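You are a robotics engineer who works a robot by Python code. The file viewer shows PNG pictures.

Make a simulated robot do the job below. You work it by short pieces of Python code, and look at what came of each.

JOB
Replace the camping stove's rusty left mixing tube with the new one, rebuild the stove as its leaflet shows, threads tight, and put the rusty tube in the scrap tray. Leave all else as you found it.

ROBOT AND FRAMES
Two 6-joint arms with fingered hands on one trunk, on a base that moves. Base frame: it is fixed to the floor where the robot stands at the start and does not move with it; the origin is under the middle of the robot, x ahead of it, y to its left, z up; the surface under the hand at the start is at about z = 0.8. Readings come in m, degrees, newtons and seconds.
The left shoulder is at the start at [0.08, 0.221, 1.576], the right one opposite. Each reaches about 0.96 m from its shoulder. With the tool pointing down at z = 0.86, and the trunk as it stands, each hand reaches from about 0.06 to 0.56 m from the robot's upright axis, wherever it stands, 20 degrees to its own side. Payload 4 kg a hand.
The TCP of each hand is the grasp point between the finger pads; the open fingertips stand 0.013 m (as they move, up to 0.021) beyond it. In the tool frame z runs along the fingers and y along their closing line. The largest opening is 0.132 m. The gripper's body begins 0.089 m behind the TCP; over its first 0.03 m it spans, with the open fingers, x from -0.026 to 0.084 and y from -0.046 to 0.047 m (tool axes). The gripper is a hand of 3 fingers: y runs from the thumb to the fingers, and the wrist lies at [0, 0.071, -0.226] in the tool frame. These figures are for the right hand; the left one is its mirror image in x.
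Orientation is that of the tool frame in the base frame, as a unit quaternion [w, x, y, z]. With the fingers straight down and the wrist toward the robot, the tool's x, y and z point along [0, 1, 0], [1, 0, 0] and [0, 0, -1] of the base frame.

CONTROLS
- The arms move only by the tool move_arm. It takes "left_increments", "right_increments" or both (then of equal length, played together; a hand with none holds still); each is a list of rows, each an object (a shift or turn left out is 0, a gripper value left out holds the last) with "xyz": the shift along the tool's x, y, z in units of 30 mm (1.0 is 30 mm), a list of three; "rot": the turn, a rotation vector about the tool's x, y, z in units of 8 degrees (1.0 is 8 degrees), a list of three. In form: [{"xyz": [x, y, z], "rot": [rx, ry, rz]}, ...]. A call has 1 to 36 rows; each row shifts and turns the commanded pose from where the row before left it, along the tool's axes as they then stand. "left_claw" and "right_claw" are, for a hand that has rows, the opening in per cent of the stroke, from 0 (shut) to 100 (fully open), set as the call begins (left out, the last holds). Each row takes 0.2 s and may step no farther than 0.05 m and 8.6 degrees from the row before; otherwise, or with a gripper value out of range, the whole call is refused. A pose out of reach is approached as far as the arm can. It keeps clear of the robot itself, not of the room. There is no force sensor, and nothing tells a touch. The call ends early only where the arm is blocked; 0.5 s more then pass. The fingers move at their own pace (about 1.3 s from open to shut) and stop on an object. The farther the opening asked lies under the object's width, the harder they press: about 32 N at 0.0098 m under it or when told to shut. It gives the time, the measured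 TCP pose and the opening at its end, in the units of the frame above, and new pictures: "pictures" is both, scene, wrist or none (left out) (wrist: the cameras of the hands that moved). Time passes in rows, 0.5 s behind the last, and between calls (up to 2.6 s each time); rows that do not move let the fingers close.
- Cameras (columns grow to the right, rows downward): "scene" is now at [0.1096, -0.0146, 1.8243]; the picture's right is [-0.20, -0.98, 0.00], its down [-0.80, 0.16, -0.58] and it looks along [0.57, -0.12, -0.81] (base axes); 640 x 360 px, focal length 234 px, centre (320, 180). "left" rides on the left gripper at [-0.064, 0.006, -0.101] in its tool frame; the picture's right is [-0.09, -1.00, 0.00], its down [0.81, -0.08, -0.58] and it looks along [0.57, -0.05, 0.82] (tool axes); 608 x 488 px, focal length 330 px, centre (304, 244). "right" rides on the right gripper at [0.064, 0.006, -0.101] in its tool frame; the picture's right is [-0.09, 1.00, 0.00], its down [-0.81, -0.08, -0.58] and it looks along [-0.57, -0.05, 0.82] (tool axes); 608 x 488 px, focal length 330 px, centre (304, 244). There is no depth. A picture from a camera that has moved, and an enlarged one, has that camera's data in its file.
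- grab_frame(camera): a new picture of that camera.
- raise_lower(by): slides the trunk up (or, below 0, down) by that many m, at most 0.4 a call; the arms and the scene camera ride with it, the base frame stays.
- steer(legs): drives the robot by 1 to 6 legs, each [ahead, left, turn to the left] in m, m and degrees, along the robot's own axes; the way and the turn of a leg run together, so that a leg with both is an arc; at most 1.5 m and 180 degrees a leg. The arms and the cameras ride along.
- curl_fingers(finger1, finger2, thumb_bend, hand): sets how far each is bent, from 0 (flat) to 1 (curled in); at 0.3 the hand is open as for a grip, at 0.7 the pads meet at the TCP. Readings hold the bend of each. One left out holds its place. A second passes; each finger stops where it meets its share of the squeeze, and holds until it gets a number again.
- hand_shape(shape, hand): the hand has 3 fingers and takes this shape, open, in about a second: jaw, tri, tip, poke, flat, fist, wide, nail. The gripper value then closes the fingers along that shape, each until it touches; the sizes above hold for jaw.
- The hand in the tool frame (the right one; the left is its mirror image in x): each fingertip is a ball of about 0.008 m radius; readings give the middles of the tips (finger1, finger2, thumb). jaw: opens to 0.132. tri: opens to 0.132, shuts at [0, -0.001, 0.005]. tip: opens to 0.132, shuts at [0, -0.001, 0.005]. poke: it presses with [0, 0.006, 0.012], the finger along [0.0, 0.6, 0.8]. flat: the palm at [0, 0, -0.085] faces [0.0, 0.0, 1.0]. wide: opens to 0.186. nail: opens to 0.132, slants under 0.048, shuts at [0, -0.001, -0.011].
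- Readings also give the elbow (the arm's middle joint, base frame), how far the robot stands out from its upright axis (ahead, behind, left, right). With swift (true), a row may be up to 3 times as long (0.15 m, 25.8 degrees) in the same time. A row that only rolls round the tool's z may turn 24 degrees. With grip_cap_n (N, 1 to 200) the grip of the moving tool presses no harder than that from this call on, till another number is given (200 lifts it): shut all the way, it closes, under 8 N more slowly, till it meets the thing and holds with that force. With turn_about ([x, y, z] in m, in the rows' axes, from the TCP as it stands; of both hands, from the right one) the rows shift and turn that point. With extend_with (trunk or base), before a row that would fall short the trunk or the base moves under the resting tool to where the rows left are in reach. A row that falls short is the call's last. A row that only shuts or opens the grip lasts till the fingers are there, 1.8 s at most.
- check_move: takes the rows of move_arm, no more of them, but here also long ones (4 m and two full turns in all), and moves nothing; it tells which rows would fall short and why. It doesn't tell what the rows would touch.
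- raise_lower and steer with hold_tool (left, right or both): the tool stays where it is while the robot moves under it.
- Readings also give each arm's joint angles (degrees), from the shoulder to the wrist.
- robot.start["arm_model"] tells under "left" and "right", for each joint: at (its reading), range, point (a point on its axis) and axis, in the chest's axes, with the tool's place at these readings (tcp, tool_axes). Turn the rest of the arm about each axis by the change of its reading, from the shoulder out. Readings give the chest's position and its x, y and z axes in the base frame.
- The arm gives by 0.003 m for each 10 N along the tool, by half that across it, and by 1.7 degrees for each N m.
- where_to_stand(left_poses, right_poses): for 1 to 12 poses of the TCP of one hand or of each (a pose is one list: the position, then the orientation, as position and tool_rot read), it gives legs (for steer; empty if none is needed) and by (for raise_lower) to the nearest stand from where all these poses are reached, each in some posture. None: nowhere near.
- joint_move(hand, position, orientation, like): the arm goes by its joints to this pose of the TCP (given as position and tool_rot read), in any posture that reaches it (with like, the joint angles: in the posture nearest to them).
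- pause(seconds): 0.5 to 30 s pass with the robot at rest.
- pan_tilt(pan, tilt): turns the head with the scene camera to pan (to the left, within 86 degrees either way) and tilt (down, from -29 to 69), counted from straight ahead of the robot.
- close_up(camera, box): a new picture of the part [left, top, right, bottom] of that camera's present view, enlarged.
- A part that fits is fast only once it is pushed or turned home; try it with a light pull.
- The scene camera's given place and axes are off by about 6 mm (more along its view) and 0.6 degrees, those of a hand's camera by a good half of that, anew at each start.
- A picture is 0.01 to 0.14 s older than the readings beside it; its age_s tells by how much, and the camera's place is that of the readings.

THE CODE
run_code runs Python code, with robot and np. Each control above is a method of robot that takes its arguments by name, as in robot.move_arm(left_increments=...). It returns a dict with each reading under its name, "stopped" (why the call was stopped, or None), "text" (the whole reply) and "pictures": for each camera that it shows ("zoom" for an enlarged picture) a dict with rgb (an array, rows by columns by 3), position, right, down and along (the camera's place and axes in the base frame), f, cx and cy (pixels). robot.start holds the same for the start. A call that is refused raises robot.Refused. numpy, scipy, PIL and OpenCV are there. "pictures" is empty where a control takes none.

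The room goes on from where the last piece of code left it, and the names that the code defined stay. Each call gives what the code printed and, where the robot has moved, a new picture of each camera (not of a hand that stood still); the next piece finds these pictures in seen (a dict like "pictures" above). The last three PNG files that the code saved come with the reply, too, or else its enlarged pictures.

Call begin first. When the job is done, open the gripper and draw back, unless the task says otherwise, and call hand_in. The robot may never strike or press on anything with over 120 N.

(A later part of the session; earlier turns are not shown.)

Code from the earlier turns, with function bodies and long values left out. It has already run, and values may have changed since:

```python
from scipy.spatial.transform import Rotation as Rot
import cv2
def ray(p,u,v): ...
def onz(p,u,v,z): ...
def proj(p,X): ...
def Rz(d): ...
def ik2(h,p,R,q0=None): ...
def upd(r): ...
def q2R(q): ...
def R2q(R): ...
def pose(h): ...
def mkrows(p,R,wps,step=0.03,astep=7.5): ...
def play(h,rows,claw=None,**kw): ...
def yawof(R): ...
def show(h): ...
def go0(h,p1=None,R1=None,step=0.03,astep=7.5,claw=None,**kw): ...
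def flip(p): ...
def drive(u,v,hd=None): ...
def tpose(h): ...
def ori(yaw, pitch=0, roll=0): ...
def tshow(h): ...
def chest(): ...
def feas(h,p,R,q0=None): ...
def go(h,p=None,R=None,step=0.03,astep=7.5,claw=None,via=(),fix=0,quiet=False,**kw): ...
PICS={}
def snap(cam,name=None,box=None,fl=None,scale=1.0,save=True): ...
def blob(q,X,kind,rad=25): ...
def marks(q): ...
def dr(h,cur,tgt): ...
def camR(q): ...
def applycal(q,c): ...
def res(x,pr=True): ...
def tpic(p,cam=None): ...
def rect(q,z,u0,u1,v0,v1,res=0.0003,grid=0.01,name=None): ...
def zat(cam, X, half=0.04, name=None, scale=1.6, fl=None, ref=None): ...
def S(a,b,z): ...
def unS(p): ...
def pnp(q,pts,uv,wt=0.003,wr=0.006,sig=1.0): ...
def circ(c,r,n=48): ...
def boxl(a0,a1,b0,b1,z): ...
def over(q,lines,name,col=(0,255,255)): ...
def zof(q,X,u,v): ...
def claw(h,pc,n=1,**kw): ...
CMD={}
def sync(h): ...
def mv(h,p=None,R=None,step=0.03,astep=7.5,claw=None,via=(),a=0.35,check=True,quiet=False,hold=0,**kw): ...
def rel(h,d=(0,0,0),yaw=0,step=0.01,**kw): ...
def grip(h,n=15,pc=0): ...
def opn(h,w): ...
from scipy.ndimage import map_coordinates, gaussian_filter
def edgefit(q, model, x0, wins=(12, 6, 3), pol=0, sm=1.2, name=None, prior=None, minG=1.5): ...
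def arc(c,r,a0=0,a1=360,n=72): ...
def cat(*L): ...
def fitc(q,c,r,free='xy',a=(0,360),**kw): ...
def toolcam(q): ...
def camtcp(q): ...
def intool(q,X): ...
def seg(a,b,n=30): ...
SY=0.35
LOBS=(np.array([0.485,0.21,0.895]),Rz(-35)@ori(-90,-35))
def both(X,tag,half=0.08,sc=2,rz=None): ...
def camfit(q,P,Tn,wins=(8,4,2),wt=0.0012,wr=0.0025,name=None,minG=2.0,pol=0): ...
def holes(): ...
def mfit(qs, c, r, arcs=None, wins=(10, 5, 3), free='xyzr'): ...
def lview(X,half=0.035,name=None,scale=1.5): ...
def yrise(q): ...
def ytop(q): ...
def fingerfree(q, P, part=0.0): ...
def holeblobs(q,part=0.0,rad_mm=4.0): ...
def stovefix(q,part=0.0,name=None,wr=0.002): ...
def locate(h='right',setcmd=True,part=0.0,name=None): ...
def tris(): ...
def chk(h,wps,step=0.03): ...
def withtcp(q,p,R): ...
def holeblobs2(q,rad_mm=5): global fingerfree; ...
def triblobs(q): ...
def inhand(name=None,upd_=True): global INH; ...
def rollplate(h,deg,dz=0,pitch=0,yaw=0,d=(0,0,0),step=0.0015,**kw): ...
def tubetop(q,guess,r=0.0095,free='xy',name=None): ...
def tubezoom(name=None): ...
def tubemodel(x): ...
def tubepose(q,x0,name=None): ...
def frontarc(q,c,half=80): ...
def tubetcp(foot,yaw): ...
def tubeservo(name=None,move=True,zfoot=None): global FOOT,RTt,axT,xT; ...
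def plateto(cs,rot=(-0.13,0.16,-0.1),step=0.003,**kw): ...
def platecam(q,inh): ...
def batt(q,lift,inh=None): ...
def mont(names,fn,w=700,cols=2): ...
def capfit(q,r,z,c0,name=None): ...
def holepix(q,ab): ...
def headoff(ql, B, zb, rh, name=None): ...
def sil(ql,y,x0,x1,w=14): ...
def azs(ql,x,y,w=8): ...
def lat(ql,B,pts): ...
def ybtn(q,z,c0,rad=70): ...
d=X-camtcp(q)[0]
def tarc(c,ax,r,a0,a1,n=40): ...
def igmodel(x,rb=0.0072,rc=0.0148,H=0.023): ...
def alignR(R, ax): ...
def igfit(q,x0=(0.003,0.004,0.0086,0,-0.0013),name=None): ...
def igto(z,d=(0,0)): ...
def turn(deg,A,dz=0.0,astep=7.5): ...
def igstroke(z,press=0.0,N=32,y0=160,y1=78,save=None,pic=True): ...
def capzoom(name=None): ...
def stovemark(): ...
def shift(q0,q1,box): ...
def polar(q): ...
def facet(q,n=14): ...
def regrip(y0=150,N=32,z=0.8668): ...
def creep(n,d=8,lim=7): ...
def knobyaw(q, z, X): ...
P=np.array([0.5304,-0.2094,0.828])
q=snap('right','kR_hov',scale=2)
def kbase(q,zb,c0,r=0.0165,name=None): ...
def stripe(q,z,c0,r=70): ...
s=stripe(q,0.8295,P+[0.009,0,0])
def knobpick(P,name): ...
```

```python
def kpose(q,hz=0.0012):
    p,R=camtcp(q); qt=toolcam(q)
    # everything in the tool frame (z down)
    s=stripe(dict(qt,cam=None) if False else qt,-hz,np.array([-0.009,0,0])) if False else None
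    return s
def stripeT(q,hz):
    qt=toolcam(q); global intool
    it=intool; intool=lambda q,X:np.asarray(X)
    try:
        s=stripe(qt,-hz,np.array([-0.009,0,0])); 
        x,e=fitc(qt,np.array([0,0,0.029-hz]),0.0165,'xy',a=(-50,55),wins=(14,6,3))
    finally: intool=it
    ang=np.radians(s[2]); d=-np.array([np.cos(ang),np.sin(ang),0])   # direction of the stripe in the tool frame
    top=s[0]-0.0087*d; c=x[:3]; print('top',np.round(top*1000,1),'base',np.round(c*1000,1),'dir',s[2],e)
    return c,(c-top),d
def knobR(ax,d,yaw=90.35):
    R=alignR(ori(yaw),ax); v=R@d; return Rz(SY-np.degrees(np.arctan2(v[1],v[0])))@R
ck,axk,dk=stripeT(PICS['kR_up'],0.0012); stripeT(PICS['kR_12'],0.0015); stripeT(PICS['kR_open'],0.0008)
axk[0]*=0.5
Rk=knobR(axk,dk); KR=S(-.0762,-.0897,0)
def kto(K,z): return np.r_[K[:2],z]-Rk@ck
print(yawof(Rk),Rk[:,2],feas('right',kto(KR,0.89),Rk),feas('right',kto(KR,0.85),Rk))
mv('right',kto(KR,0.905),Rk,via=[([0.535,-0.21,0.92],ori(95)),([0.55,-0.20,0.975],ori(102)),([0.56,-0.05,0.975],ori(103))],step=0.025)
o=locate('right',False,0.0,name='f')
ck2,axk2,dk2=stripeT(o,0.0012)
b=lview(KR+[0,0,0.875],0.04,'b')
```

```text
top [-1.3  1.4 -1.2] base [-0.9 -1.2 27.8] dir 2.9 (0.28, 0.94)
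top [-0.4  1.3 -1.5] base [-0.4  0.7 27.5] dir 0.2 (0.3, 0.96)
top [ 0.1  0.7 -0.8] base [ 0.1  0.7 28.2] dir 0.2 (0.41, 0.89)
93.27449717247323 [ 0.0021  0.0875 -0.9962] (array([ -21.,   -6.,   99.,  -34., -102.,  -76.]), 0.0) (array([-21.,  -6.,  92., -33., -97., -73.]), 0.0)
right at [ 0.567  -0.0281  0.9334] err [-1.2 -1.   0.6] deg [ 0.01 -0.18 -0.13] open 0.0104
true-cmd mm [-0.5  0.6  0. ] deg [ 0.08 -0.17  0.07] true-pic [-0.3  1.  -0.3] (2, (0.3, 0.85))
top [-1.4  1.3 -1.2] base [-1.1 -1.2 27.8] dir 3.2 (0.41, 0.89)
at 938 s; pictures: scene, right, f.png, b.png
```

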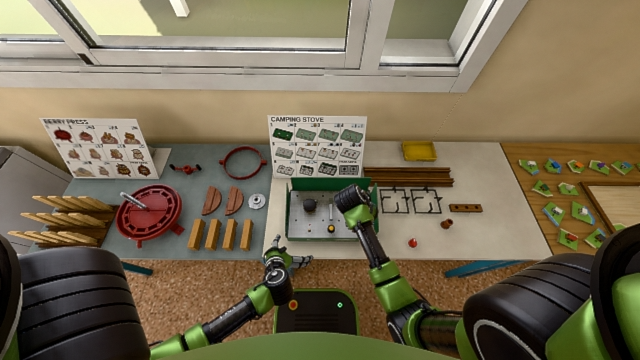

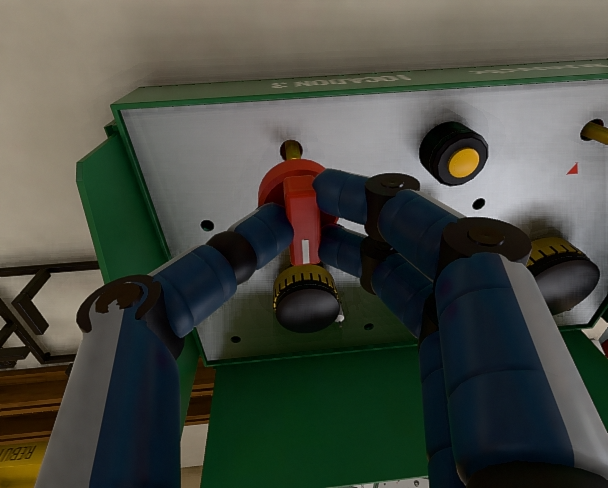

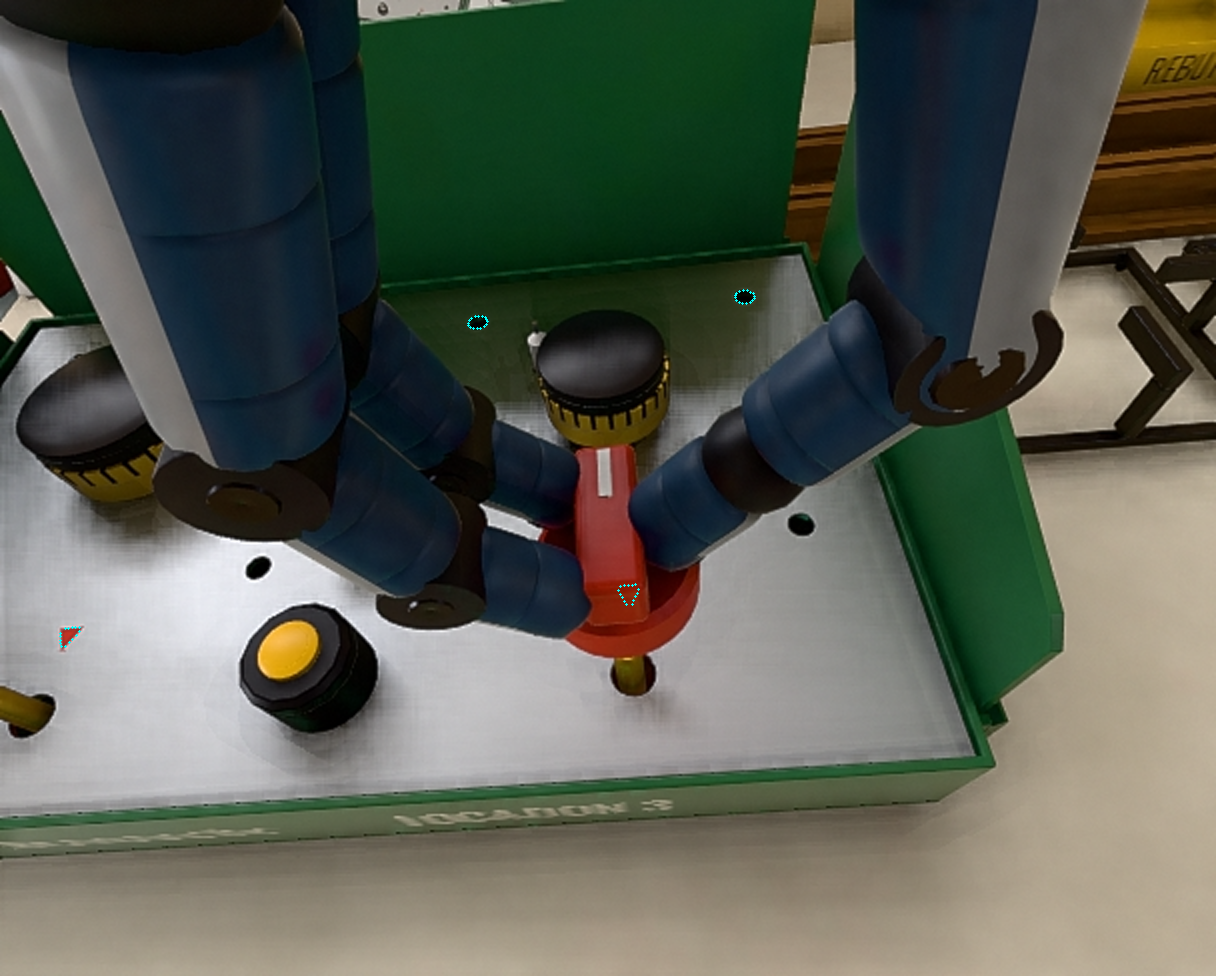

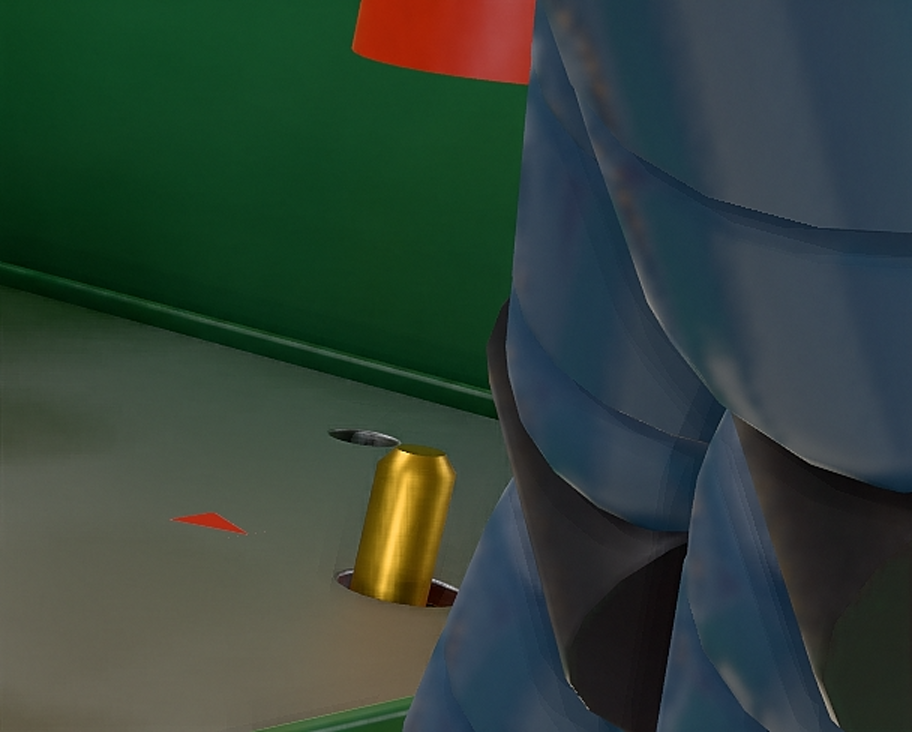

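```python
mv('left',[0.485,0.205,0.895],ori(-133,-0,0)@np.eye(3) if False else Rz(-8)@LOBS[1])
LREF=tpic(robot.grab_frame(camera='left')['pictures']['left'],'left')
mv('right',kto(KR,0.880)+[0.0003,0,0],Rk,step=0.008)
mv('right',kto(KR,0.8695),Rk,step=0.004)
b=lview(KR+[0,0,0.868],0.04,'b')
q=snap('right','a',box=[244,110,364,230],scale=1.5)
o=locate('right',False,0.02); p,R=camtcp(o); print('base',p+R@ck,R@axk/0.029, KR)
```

```text
left at [0.4854 0.2041 0.8966] err [ 0.4 -0.9  1.6] deg [0.1  0.01 0.06] open 0.132
right at [ 0.5686 -0.0265  0.9101] err [0.1 0.7 2.3] deg [ 0.01 -0.18 -0.13] open 0.01
right at [ 0.5672 -0.0278  0.8983] err [-1.  -0.6  1. ] deg [ 0.01 -0.18 -0.01] open 0.01
true-cmd mm [-0.9  0.6  0.5] deg [ 0.05 -0.14  0.07] true-pic [-1.3 -0.4 -1.5] (2, (0.3, 0.68))
base [ 0.5681 -0.0254  0.8704] [ 0.0036  0.001  -1.0038] [ 0.5692 -0.0259  0.    ]
at 941 s; pictures: scene, right, left, b.png, a.png
```

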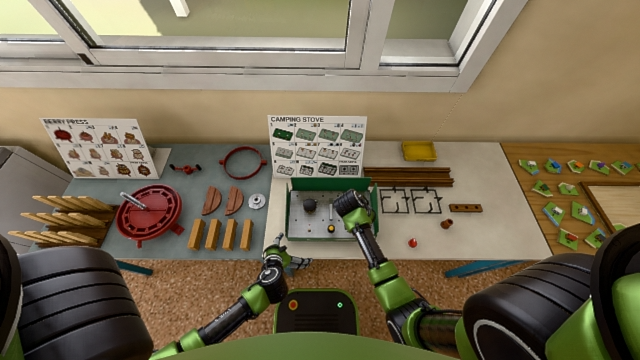

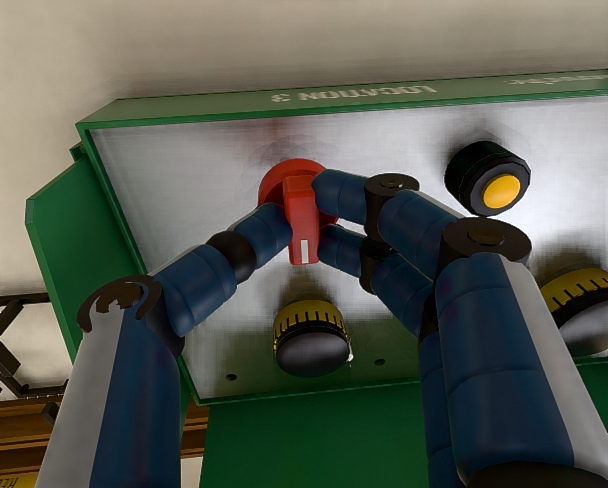

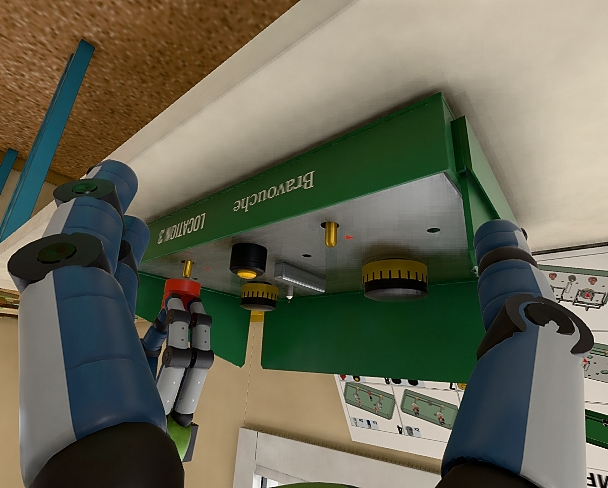

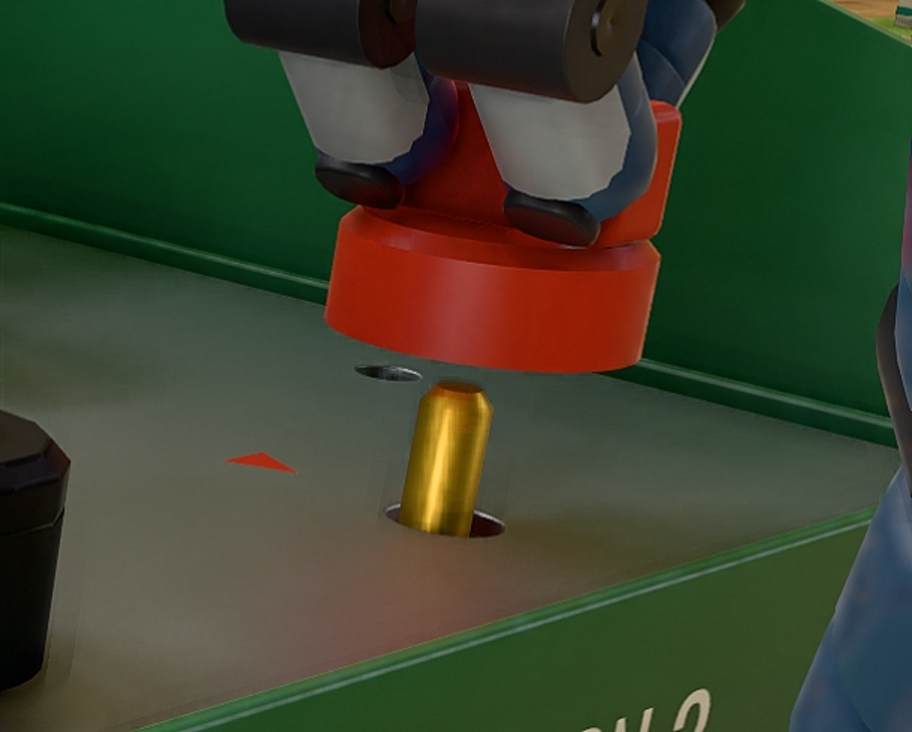

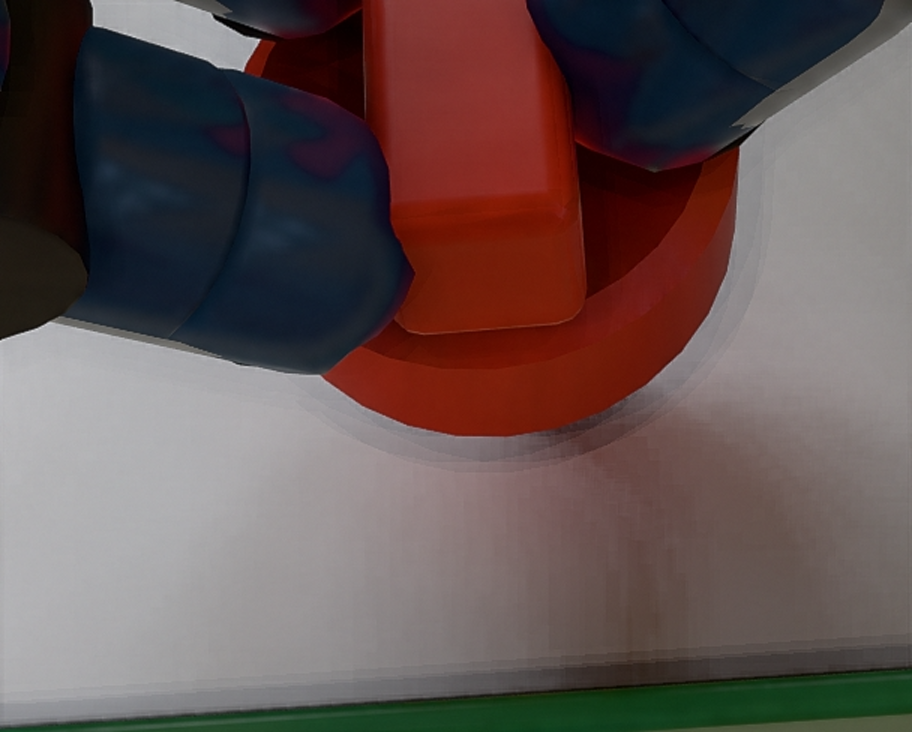

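```python
def redsil(ql,y):
    a=gaussian_filter(ql['rgb'].astype(float),(1.5,0.7,0))[y]; m=(a[:,0]>2.2*a[:,1])&(a[:,0]>40); n,l,st,c=cv2.connectedComponentsWithStats(m[None].astype(np.uint8)); i=1+np.argmax(st[1:,4]); return st[i,0],st[i,0]+st[i,2]
def latpt(ql,B,x,y):
    D=np.linalg.norm((B-ql['position'])[:2]); a0=np.arctan2(*(B-ql['position'])[[1,0]]); a=np.arctan2(*ray(ql,x,y)[1][[1,0]]); return round(-D*np.sin(a-a0)*1000,2)
def knoblat(ql,K,zb):
    y=int(proj(ql,np.r_[K[:2],zb+0.004])[1]); x0,x1=redsil(ql,y); l,r=latpt(ql,K,x0,y),latpt(ql,K,x1,y); return round((l+r)/2,2),round((r-l)/2,2),y
def stemlat(ql,K,z=0.857):
    u,y=proj(ql,np.r_[K[:2],z]); y=int(y); a=gaussian_filter(ql['rgb'].astype(float),(1.5,0.7,0))[y]; m=(a[:,2]<0.5*a[:,0])&(a[:,0]>a[:,1]); m[:int(u)-80]=0; m[int(u)+80:]=0; xs=np.nonzero(m)[0]
    l,r=latpt(ql,K,xs.min(),y),latpt(ql,K,xs.max()+1,y); return round((l+r)/2,2),round((r-l)/2,2)
print(knoblat(b,KR,0.870),stemlat(b,KR))
rel('right',[0.0015,0.0004,-0.001],step=0.001)
b=lview(KR+[0,0,0.868],0.04,'b'); print(knoblat(b,KR,0.869),stemlat(b,KR))
o=locate('right',False,0.02); p,R=camtcp(o); print('base',p+R@ck)
```

```text
(np.float64(2.25), np.float64(16.73), 308) (np.float64(1.36), np.float64(4.0))
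right at [ 0.5687 -0.0272  0.8978] err [-0.7 -0.2  1.2] deg [ 0.01 -0.12 -0.01] open 0.01
(np.float64(1.05), np.float64(16.68), 316) (np.float64(1.4), np.float64(3.95))
true-cmd mm [-0.9  0.   0.8] deg [ 0.13 -0.12  0.04] true-pic [-1.6 -0.8  0.9] (2, (0.38, 0.66))
base [ 0.5696 -0.0256  0.8696]
at 942 s; pictures: scene, b.png
```

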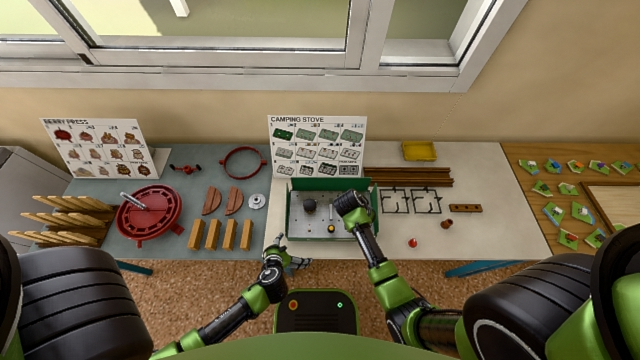

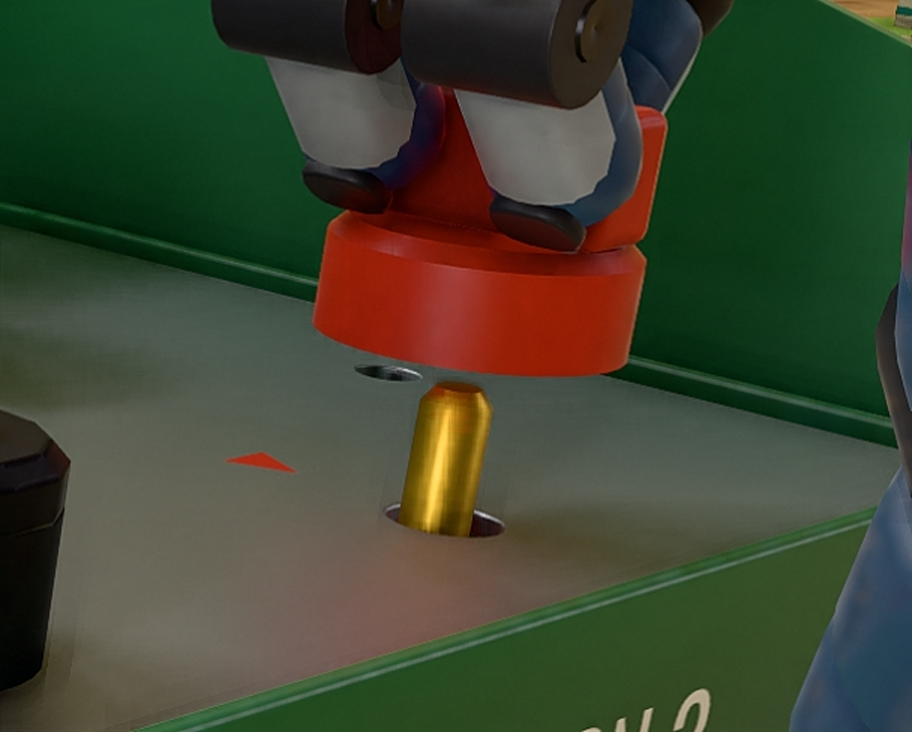

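```python
def kz(ql,K,zg):
    x,e=fitc(ql,np.r_[K[:2],zg],0.0167,'xz' if False else 'z',a=frontarc(ql,K,50),wins=(25,10,4)); return round(x[2],4),e
print(kz(b,KR,0.869))
rel('right',[-0.0002,0,-0.007],step=0.001)
a=lview(KR+[0,0,0.868],0.04,'a'); print(knoblat(a,KR,0.862),kz(a,KR,0.862)); stripeT(snap('right',scale=2),0.0012)
rel('right',[0,0,-0.006],step=0.001)
b=lview(KR+[0,0,0.868],0.04,'b'); print(knoblat(b,KR,0.856),kz(b,KR,0.856)); stripeT(snap('right',scale=2),0.0012)
print(kz(PICS['kR_grip_l'],KR,0.8515))
mont(['kR_grip_l','kR_3_l','kR_12_l','kR_27_l'],'m1')
```

```text
(np.float64(0.8706), (0.34, 1.0))
right at [ 0.5685 -0.0268  0.889 ] err [-0.6  0.2 -0.6] deg [ 0.01 -0.12 -0.01] open 0.01
(np.float64(1.12), np.float64(16.7), 376) (np.float64(0.8635), (0.64, 0.86))
top [-1.3  0.9 -1.2] base [-0.9 -1.3 27.8] dir 2.9 (0.28, 0.94)
right at [ 0.5699 -0.029   0.8842] err [ 0.7 -2.   0.6] deg [ 0.01 -0.12 -0.01] open 0.0094
(np.float64(1.12), np.float64(16.81), 428) (np.float64(0.8585), (0.87, 0.56))
top [-1.2 -0.3 -1.2] base [-0.8 -0.5 27.8] dir 2.4 (0.41, 0.92)
(np.float64(0.852), (0.43, 0.56))
at 945 s; pictures: scene, right, a.png, b.png, m1.png
```

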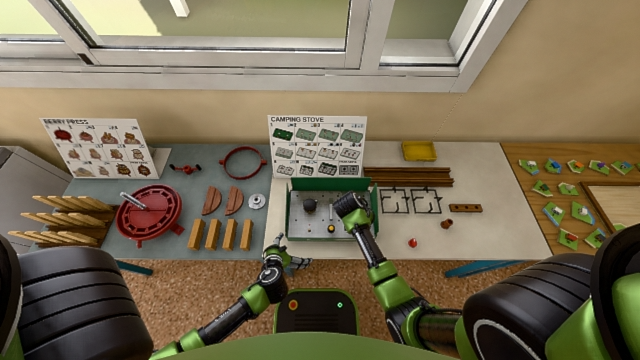

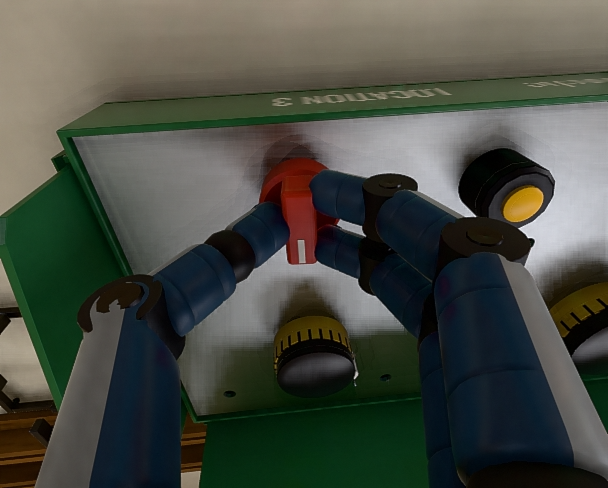

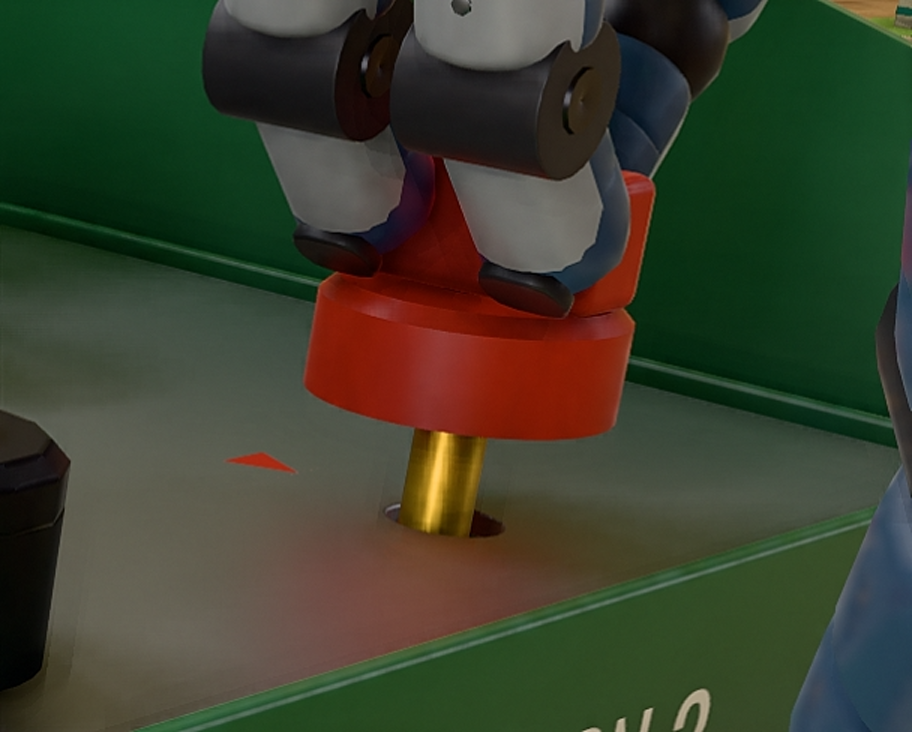

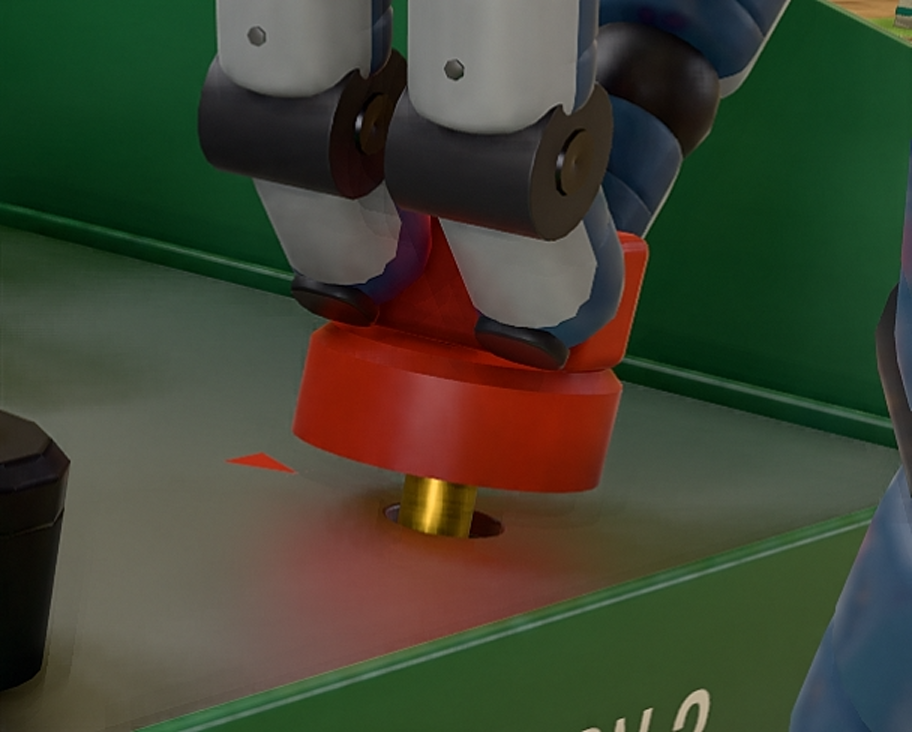

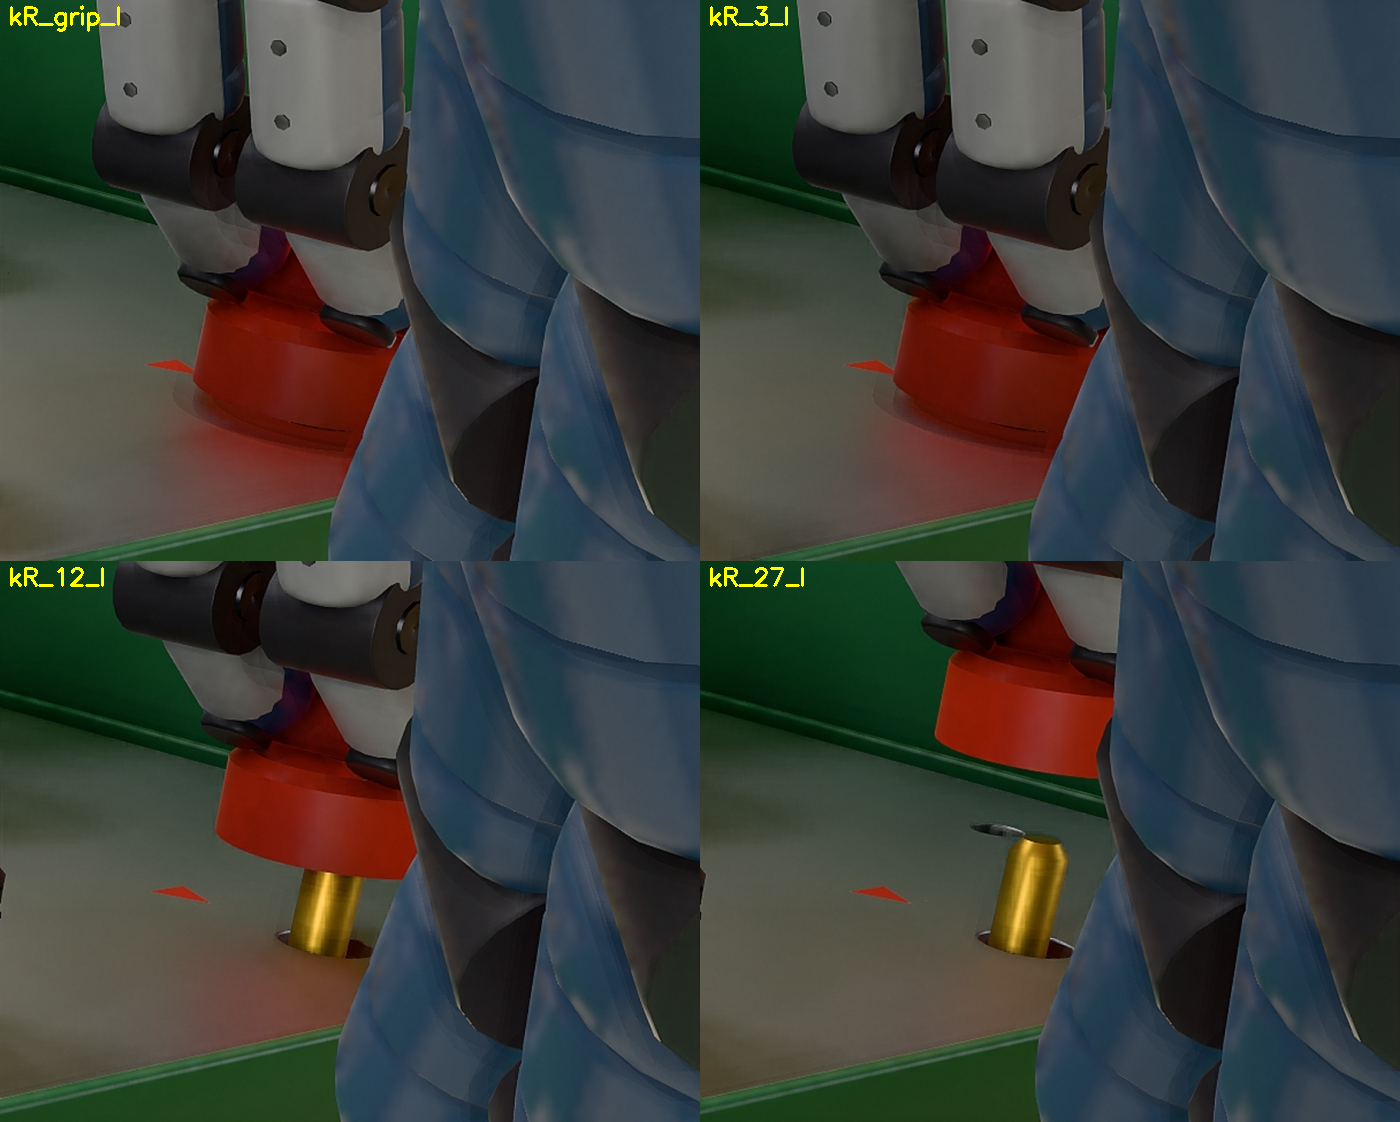

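```python
def klean():
    q=snap('right',scale=2); c,ax,d=stripeT(q,0.0012); p,R=camtcp(q); a=R@ax; v=R@d
    print('lean deg (top toward +u,+v)',np.round(np.degrees(a[:2]/a[2]),1),'yaw %.1f'%np.degrees(np.arctan2(v[1],v[0])),'tcp',p); return a[:2]/a[2]
rel('right',[0,0.0018,0],step=0.001)
klean()
b=lview(KR+[0,0,0.868],0.04,'b'); print(knoblat(b,KR,0.856),kz(b,KR,0.856))
```

```text
right at [ 0.5677 -0.028   0.8824] err [-1.4 -2.8 -1.2] deg [ 0.01 -0.12 -0.01] open 0.0094
top [-1.2 -0.2 -1.2] base [-0.9 -0.7 27.8] dir 2.8 (0.33, 0.94)
lean deg (top toward +u,+v) [ 0.3 -4. ] yaw 0.5 tcp [ 0.5679 -0.0252  0.8834]
(np.float64(0.82), np.float64(16.86), 427) (np.float64(0.8574), (0.94, 0.58))
at 945 s; pictures: scene, b.png
```

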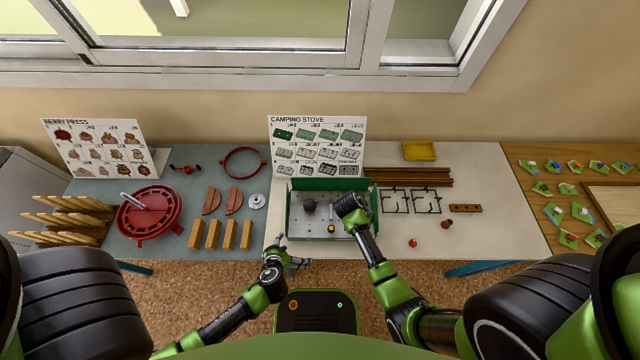

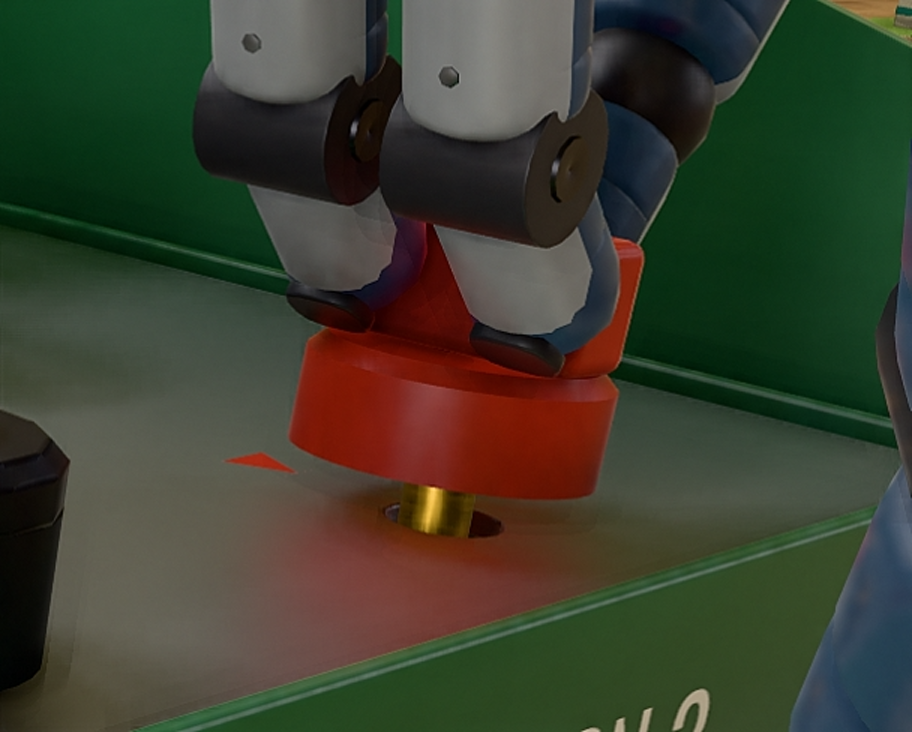

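```python
def kupright(frac=1.0,up=0.004):
    q=snap('right',scale=2); c,ax,d=stripeT(q,0.0012); p,R=CMD['right']; ax=ax.copy(); ax[0]*=0.5
    R1=knobR(ax,d); rv=Rot.from_matrix(R1@R.T).as_rotvec()*frac; R1=Rot.from_rotvec(rv).as_matrix()@R
    piv=c-ax/np.linalg.norm(ax)*up
    mv('right',p+R@piv-R1@piv,R1,a=0,check=False,astep=1.5,step=0.001)
kupright()
klean()
b=lview(KR+[0,0,0.868],0.04,'b'); print(knoblat(b,KR,0.856),kz(b,KR,0.856))
```

```text
top [-1.2 -0.2 -1.2] base [-0.8 -0.8 27.8] dir 2.8 (0.44, 0.96)
right at [ 0.5697 -0.026   0.8844] err [ 0.6 -2.4  0.7] deg [0.17 0.19 0.2 ] open 0.0097
top [-1.2 -0.2 -1.2] base [-0.6 -0.9 27.8] dir 2.4 (0.3, 0.99)
lean deg (top toward +u,+v) [1.  0.2] yaw 1.0 tcp [ 0.5698 -0.0241  0.8833]
(np.float64(0.73), np.float64(16.67), 428) (np.float64(0.857), (0.58, 1.0))
at 946 s; pictures: scene, right, b.png
```

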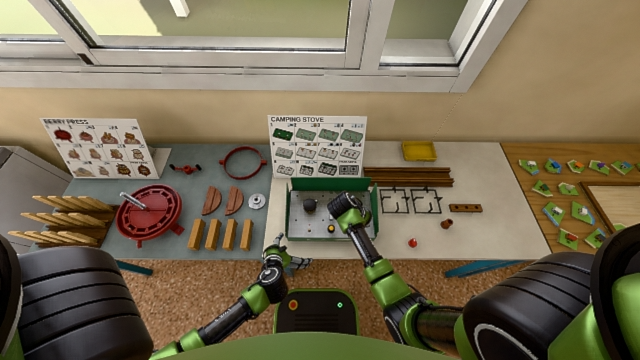

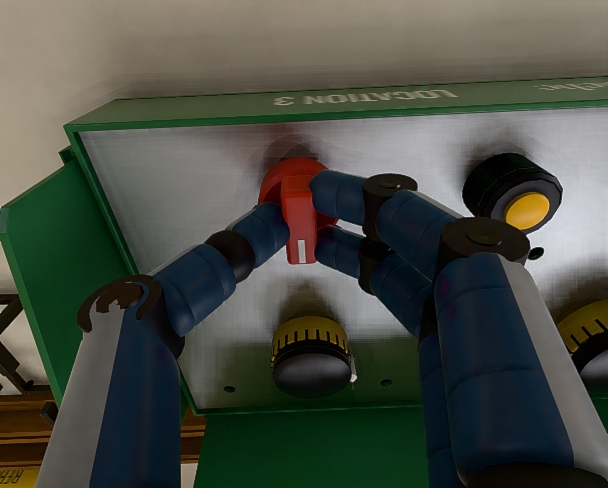

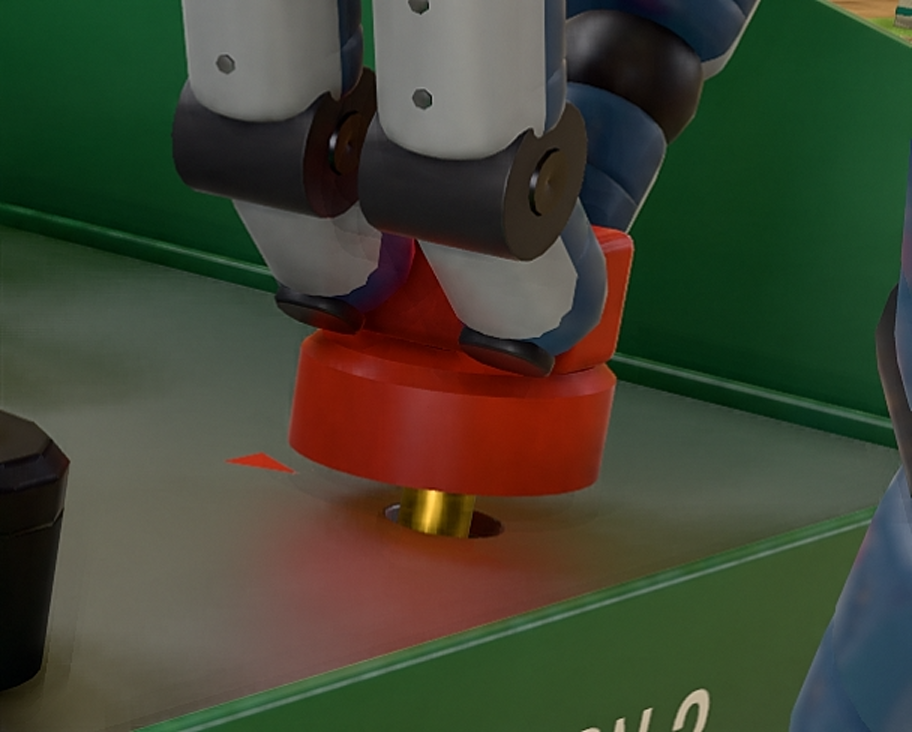

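```python
rel('right',[-0.0005,-0.0004,-0.002],step=0.001)
ims=[]
for k in range(5):
    b=lview(KR+[0,0,0.862],0.04,None); ims.append(b['rgb']); print('cmd z %.4f'%CMD['right'][0][2],knoblat(b,KR,0.854),kz(b,KR,0.8545)); klean()
    if k<4: rel('right',[0,0,-0.0015],step=0.001)
mont(ims[1:],'m1')
```

```text
right at [ 0.5705 -0.0245  0.8822] err [ 1.8 -0.5  0.5] deg [0.17 0.07 0.2 ] open 0.0097
cmd z 0.8817 (np.float64(0.72), np.float64(16.64), 391) (np.float64(0.8558), (0.18, 0.97))
top [-1.2 -0.2 -1.2] base [-0.8 -0.8 27.8] dir 2.3 (0.35, 0.97)
lean deg (top toward +u,+v) [0.5 0.1] yaw 1.0 tcp [ 0.57   -0.0245  0.8822]
right at [ 0.5683 -0.0239  0.8816] err [-0.3  0.   1.4] deg [0.17 0.07 0.2 ] open 0.0097
cmd z 0.8802 (np.float64(0.94), np.float64(16.68), 390) (np.float64(0.854), (0.39, 0.93))
top [-1.2 -0.2 -1.2] base [-0.9 -0.7 27.8] dir 2.2 (0.33, 0.97)
lean deg (top toward +u,+v) [ 0.4 -0.4] yaw 1.1 tcp [ 0.5681 -0.0243  0.8806]
right at [ 0.5693 -0.0261  0.8791] err [ 0.6 -2.2  0.4] deg [0.17 0.19 0.2 ] open 0.0097
cmd z 0.8787 (np.float64(0.83), np.float64(16.69), 390) (np.float64(0.8523), (0.25, 0.78))
top [-1.2 -0.2 -1.2] base [-0.8 -0.6 27.8] dir 2.2 (0.45, 0.93)
lean deg (top toward +u,+v) [ 0.5 -0.5] yaw 1.2 tcp [ 0.5695 -0.0257  0.8787]
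right at [ 0.5691 -0.0259  0.8789] err [ 0.5 -1.9  1.7] deg [0.17 0.07 0.2 ] open 0.0097
cmd z 0.8772 (np.float64(0.71), np.float64(16.7), 391) (np.float64(0.8521), (0.29, 0.61))
top [-1.2 -0.2 -1.2] base [-0.9 -0.7 27.8] dir 2.3 (0.39, 0.96)
lean deg (top toward +u,+v) [ 0.2 -0.4] yaw 1.1 tcp [ 0.5694 -0.0255  0.8786]
right at [ 0.569  -0.0255  0.8795] err [ 0.4 -1.5  3.8] deg [0.17 0.07 0.2 ] open 0.0097
cmd z 0.8757 (np.float64(-0.3), np.float64(16.69), 388) (np.float64(0.852), (0.62, 0.94))
top [-1.5 -0.  -1.2] base [-1.  -0.8 27.8] dir 2.9 (0.43, 0.93)
lean deg (top toward +u,+v) [0.6 0.2] yaw 0.4 tcp [ 0.5678 -0.0238  0.8786]
at 949 s; pictures: scene, right, m1.png
```

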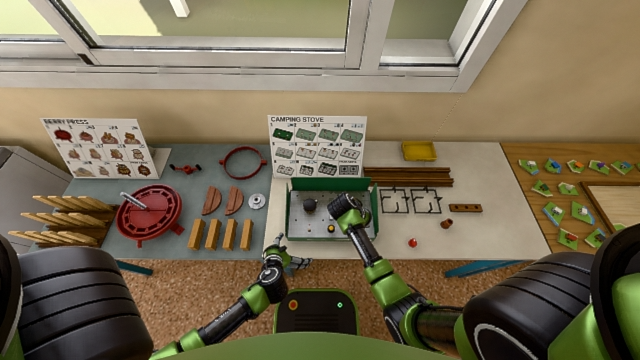

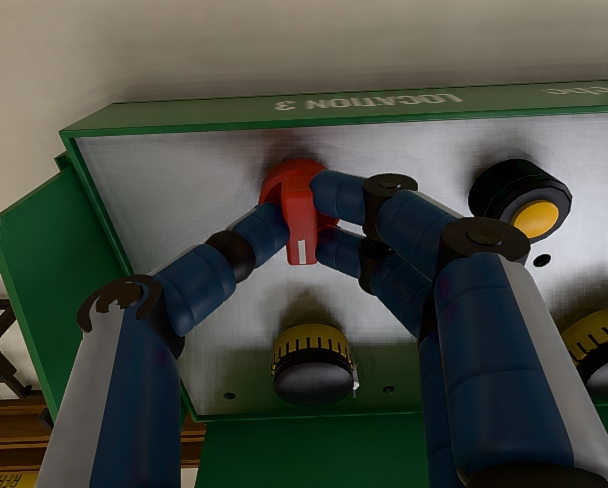

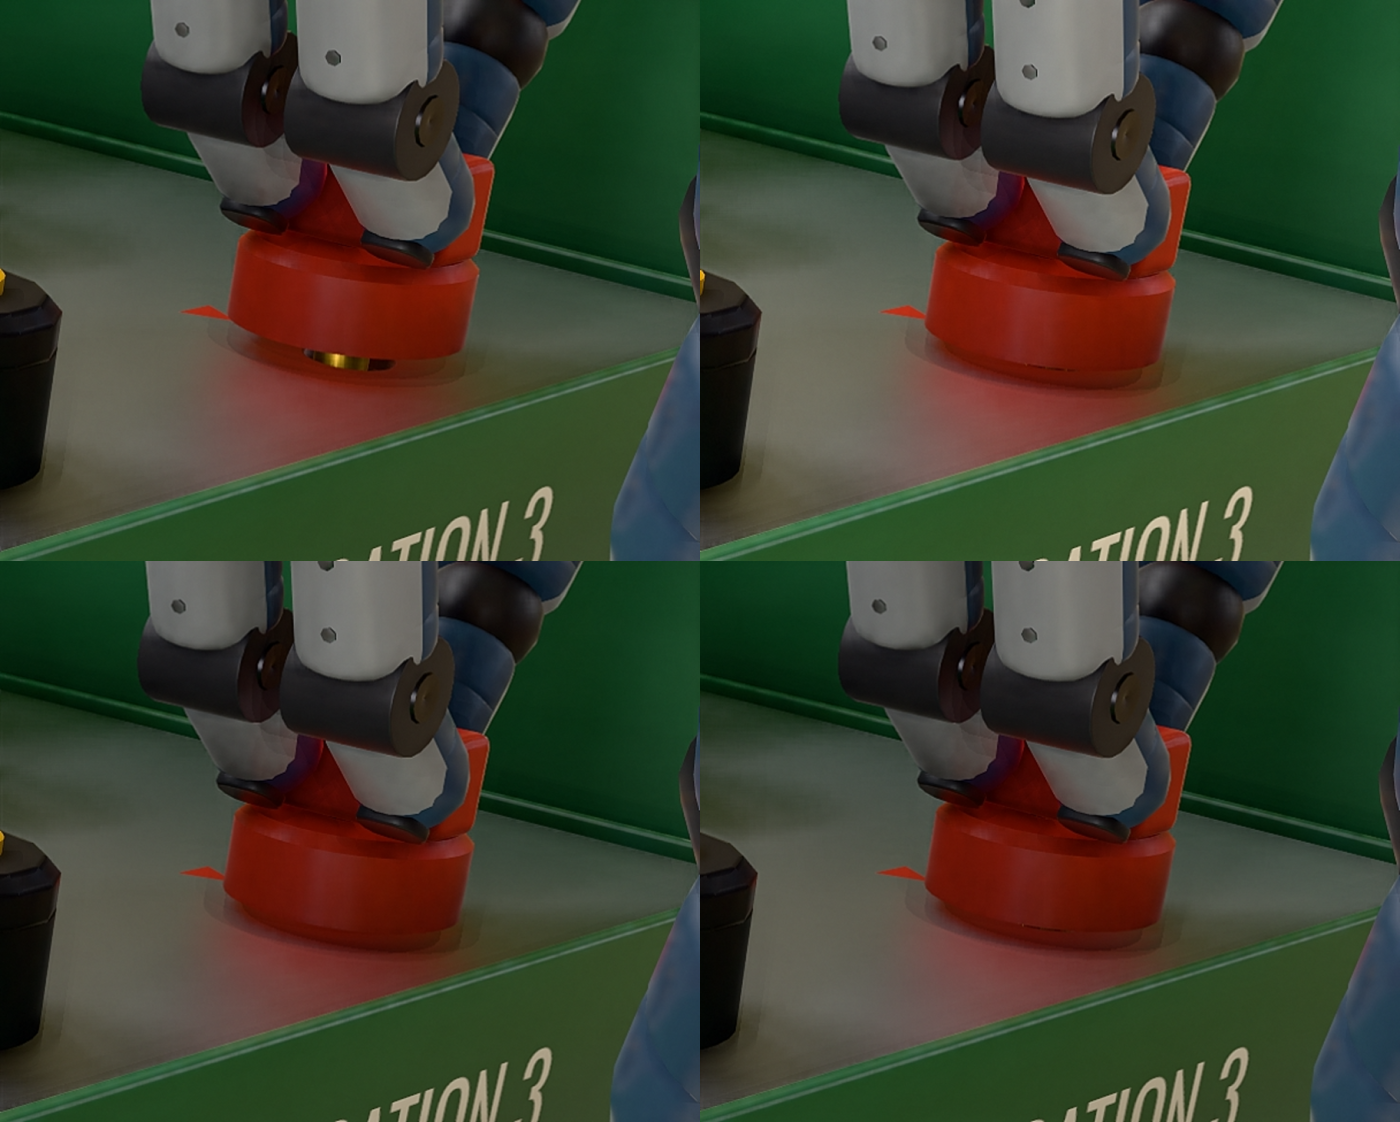

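```python
ims=[]
rel('right',[0,0,-0.002],step=0.001)
b=lview(KR+[0,0,0.862],0.04,None); ims.append(b['rgb']); print('cmd z %.4f'%CMD['right'][0][2],kz(b,KR,0.853))
rel('right',[0,0,0.8786-CMD['right'][0][2]],step=0.002)
b=lview(KR+[0,0,0.862],0.04,None); ims.append(b['rgb']); print('cmd z %.4f'%CMD['right'][0][2],kz(b,KR,0.853))
rel('right',[0,0,0.0025],step=0.001)
b=lview(KR+[0,0,0.862],0.04,None); ims.append(b['rgb']); print('cmd z %.4f'%CMD['right'][0][2],kz(b,KR,0.853))
rel('right',[0,0,-0.0055],step=0.001)
b=lview(KR+[0,0,0.862],0.04,None); ims.append(b['rgb']); print('cmd z %.4f'%CMD['right'][0][2],kz(b,KR,0.853))
mont(ims,'m1')
```

```text
right at [ 0.569  -0.0255  0.8794] err [ 0.4 -1.5  5.7] deg [ 0.04 -0.15  0.09] open 0.0104
cmd z 0.8737 (np.float64(0.852), (0.53, 0.89))
right at [ 0.569  -0.0254  0.8797] err [ 0.4 -1.4  1.1] deg [0.17 0.07 0.09] open 0.0103
cmd z 0.8786 (np.float64(0.8519), (0.67, 0.71))
right at [ 0.569  -0.0254  0.88  ] err [ 0.4 -1.4 -1.1] deg [0.17 0.07 0.09] open 0.0103
cmd z 0.8811 (np.float64(0.8519), (0.54, 0.81))
right at [ 0.569  -0.0254  0.8795] err [ 0.4 -1.4  3.9] deg [ 0.16 -0.04  0.09] open 0.0103
cmd z 0.8756 (np.float64(0.852), (0.49, 0.82))
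at 953 s; pictures: scene, m1.png
```

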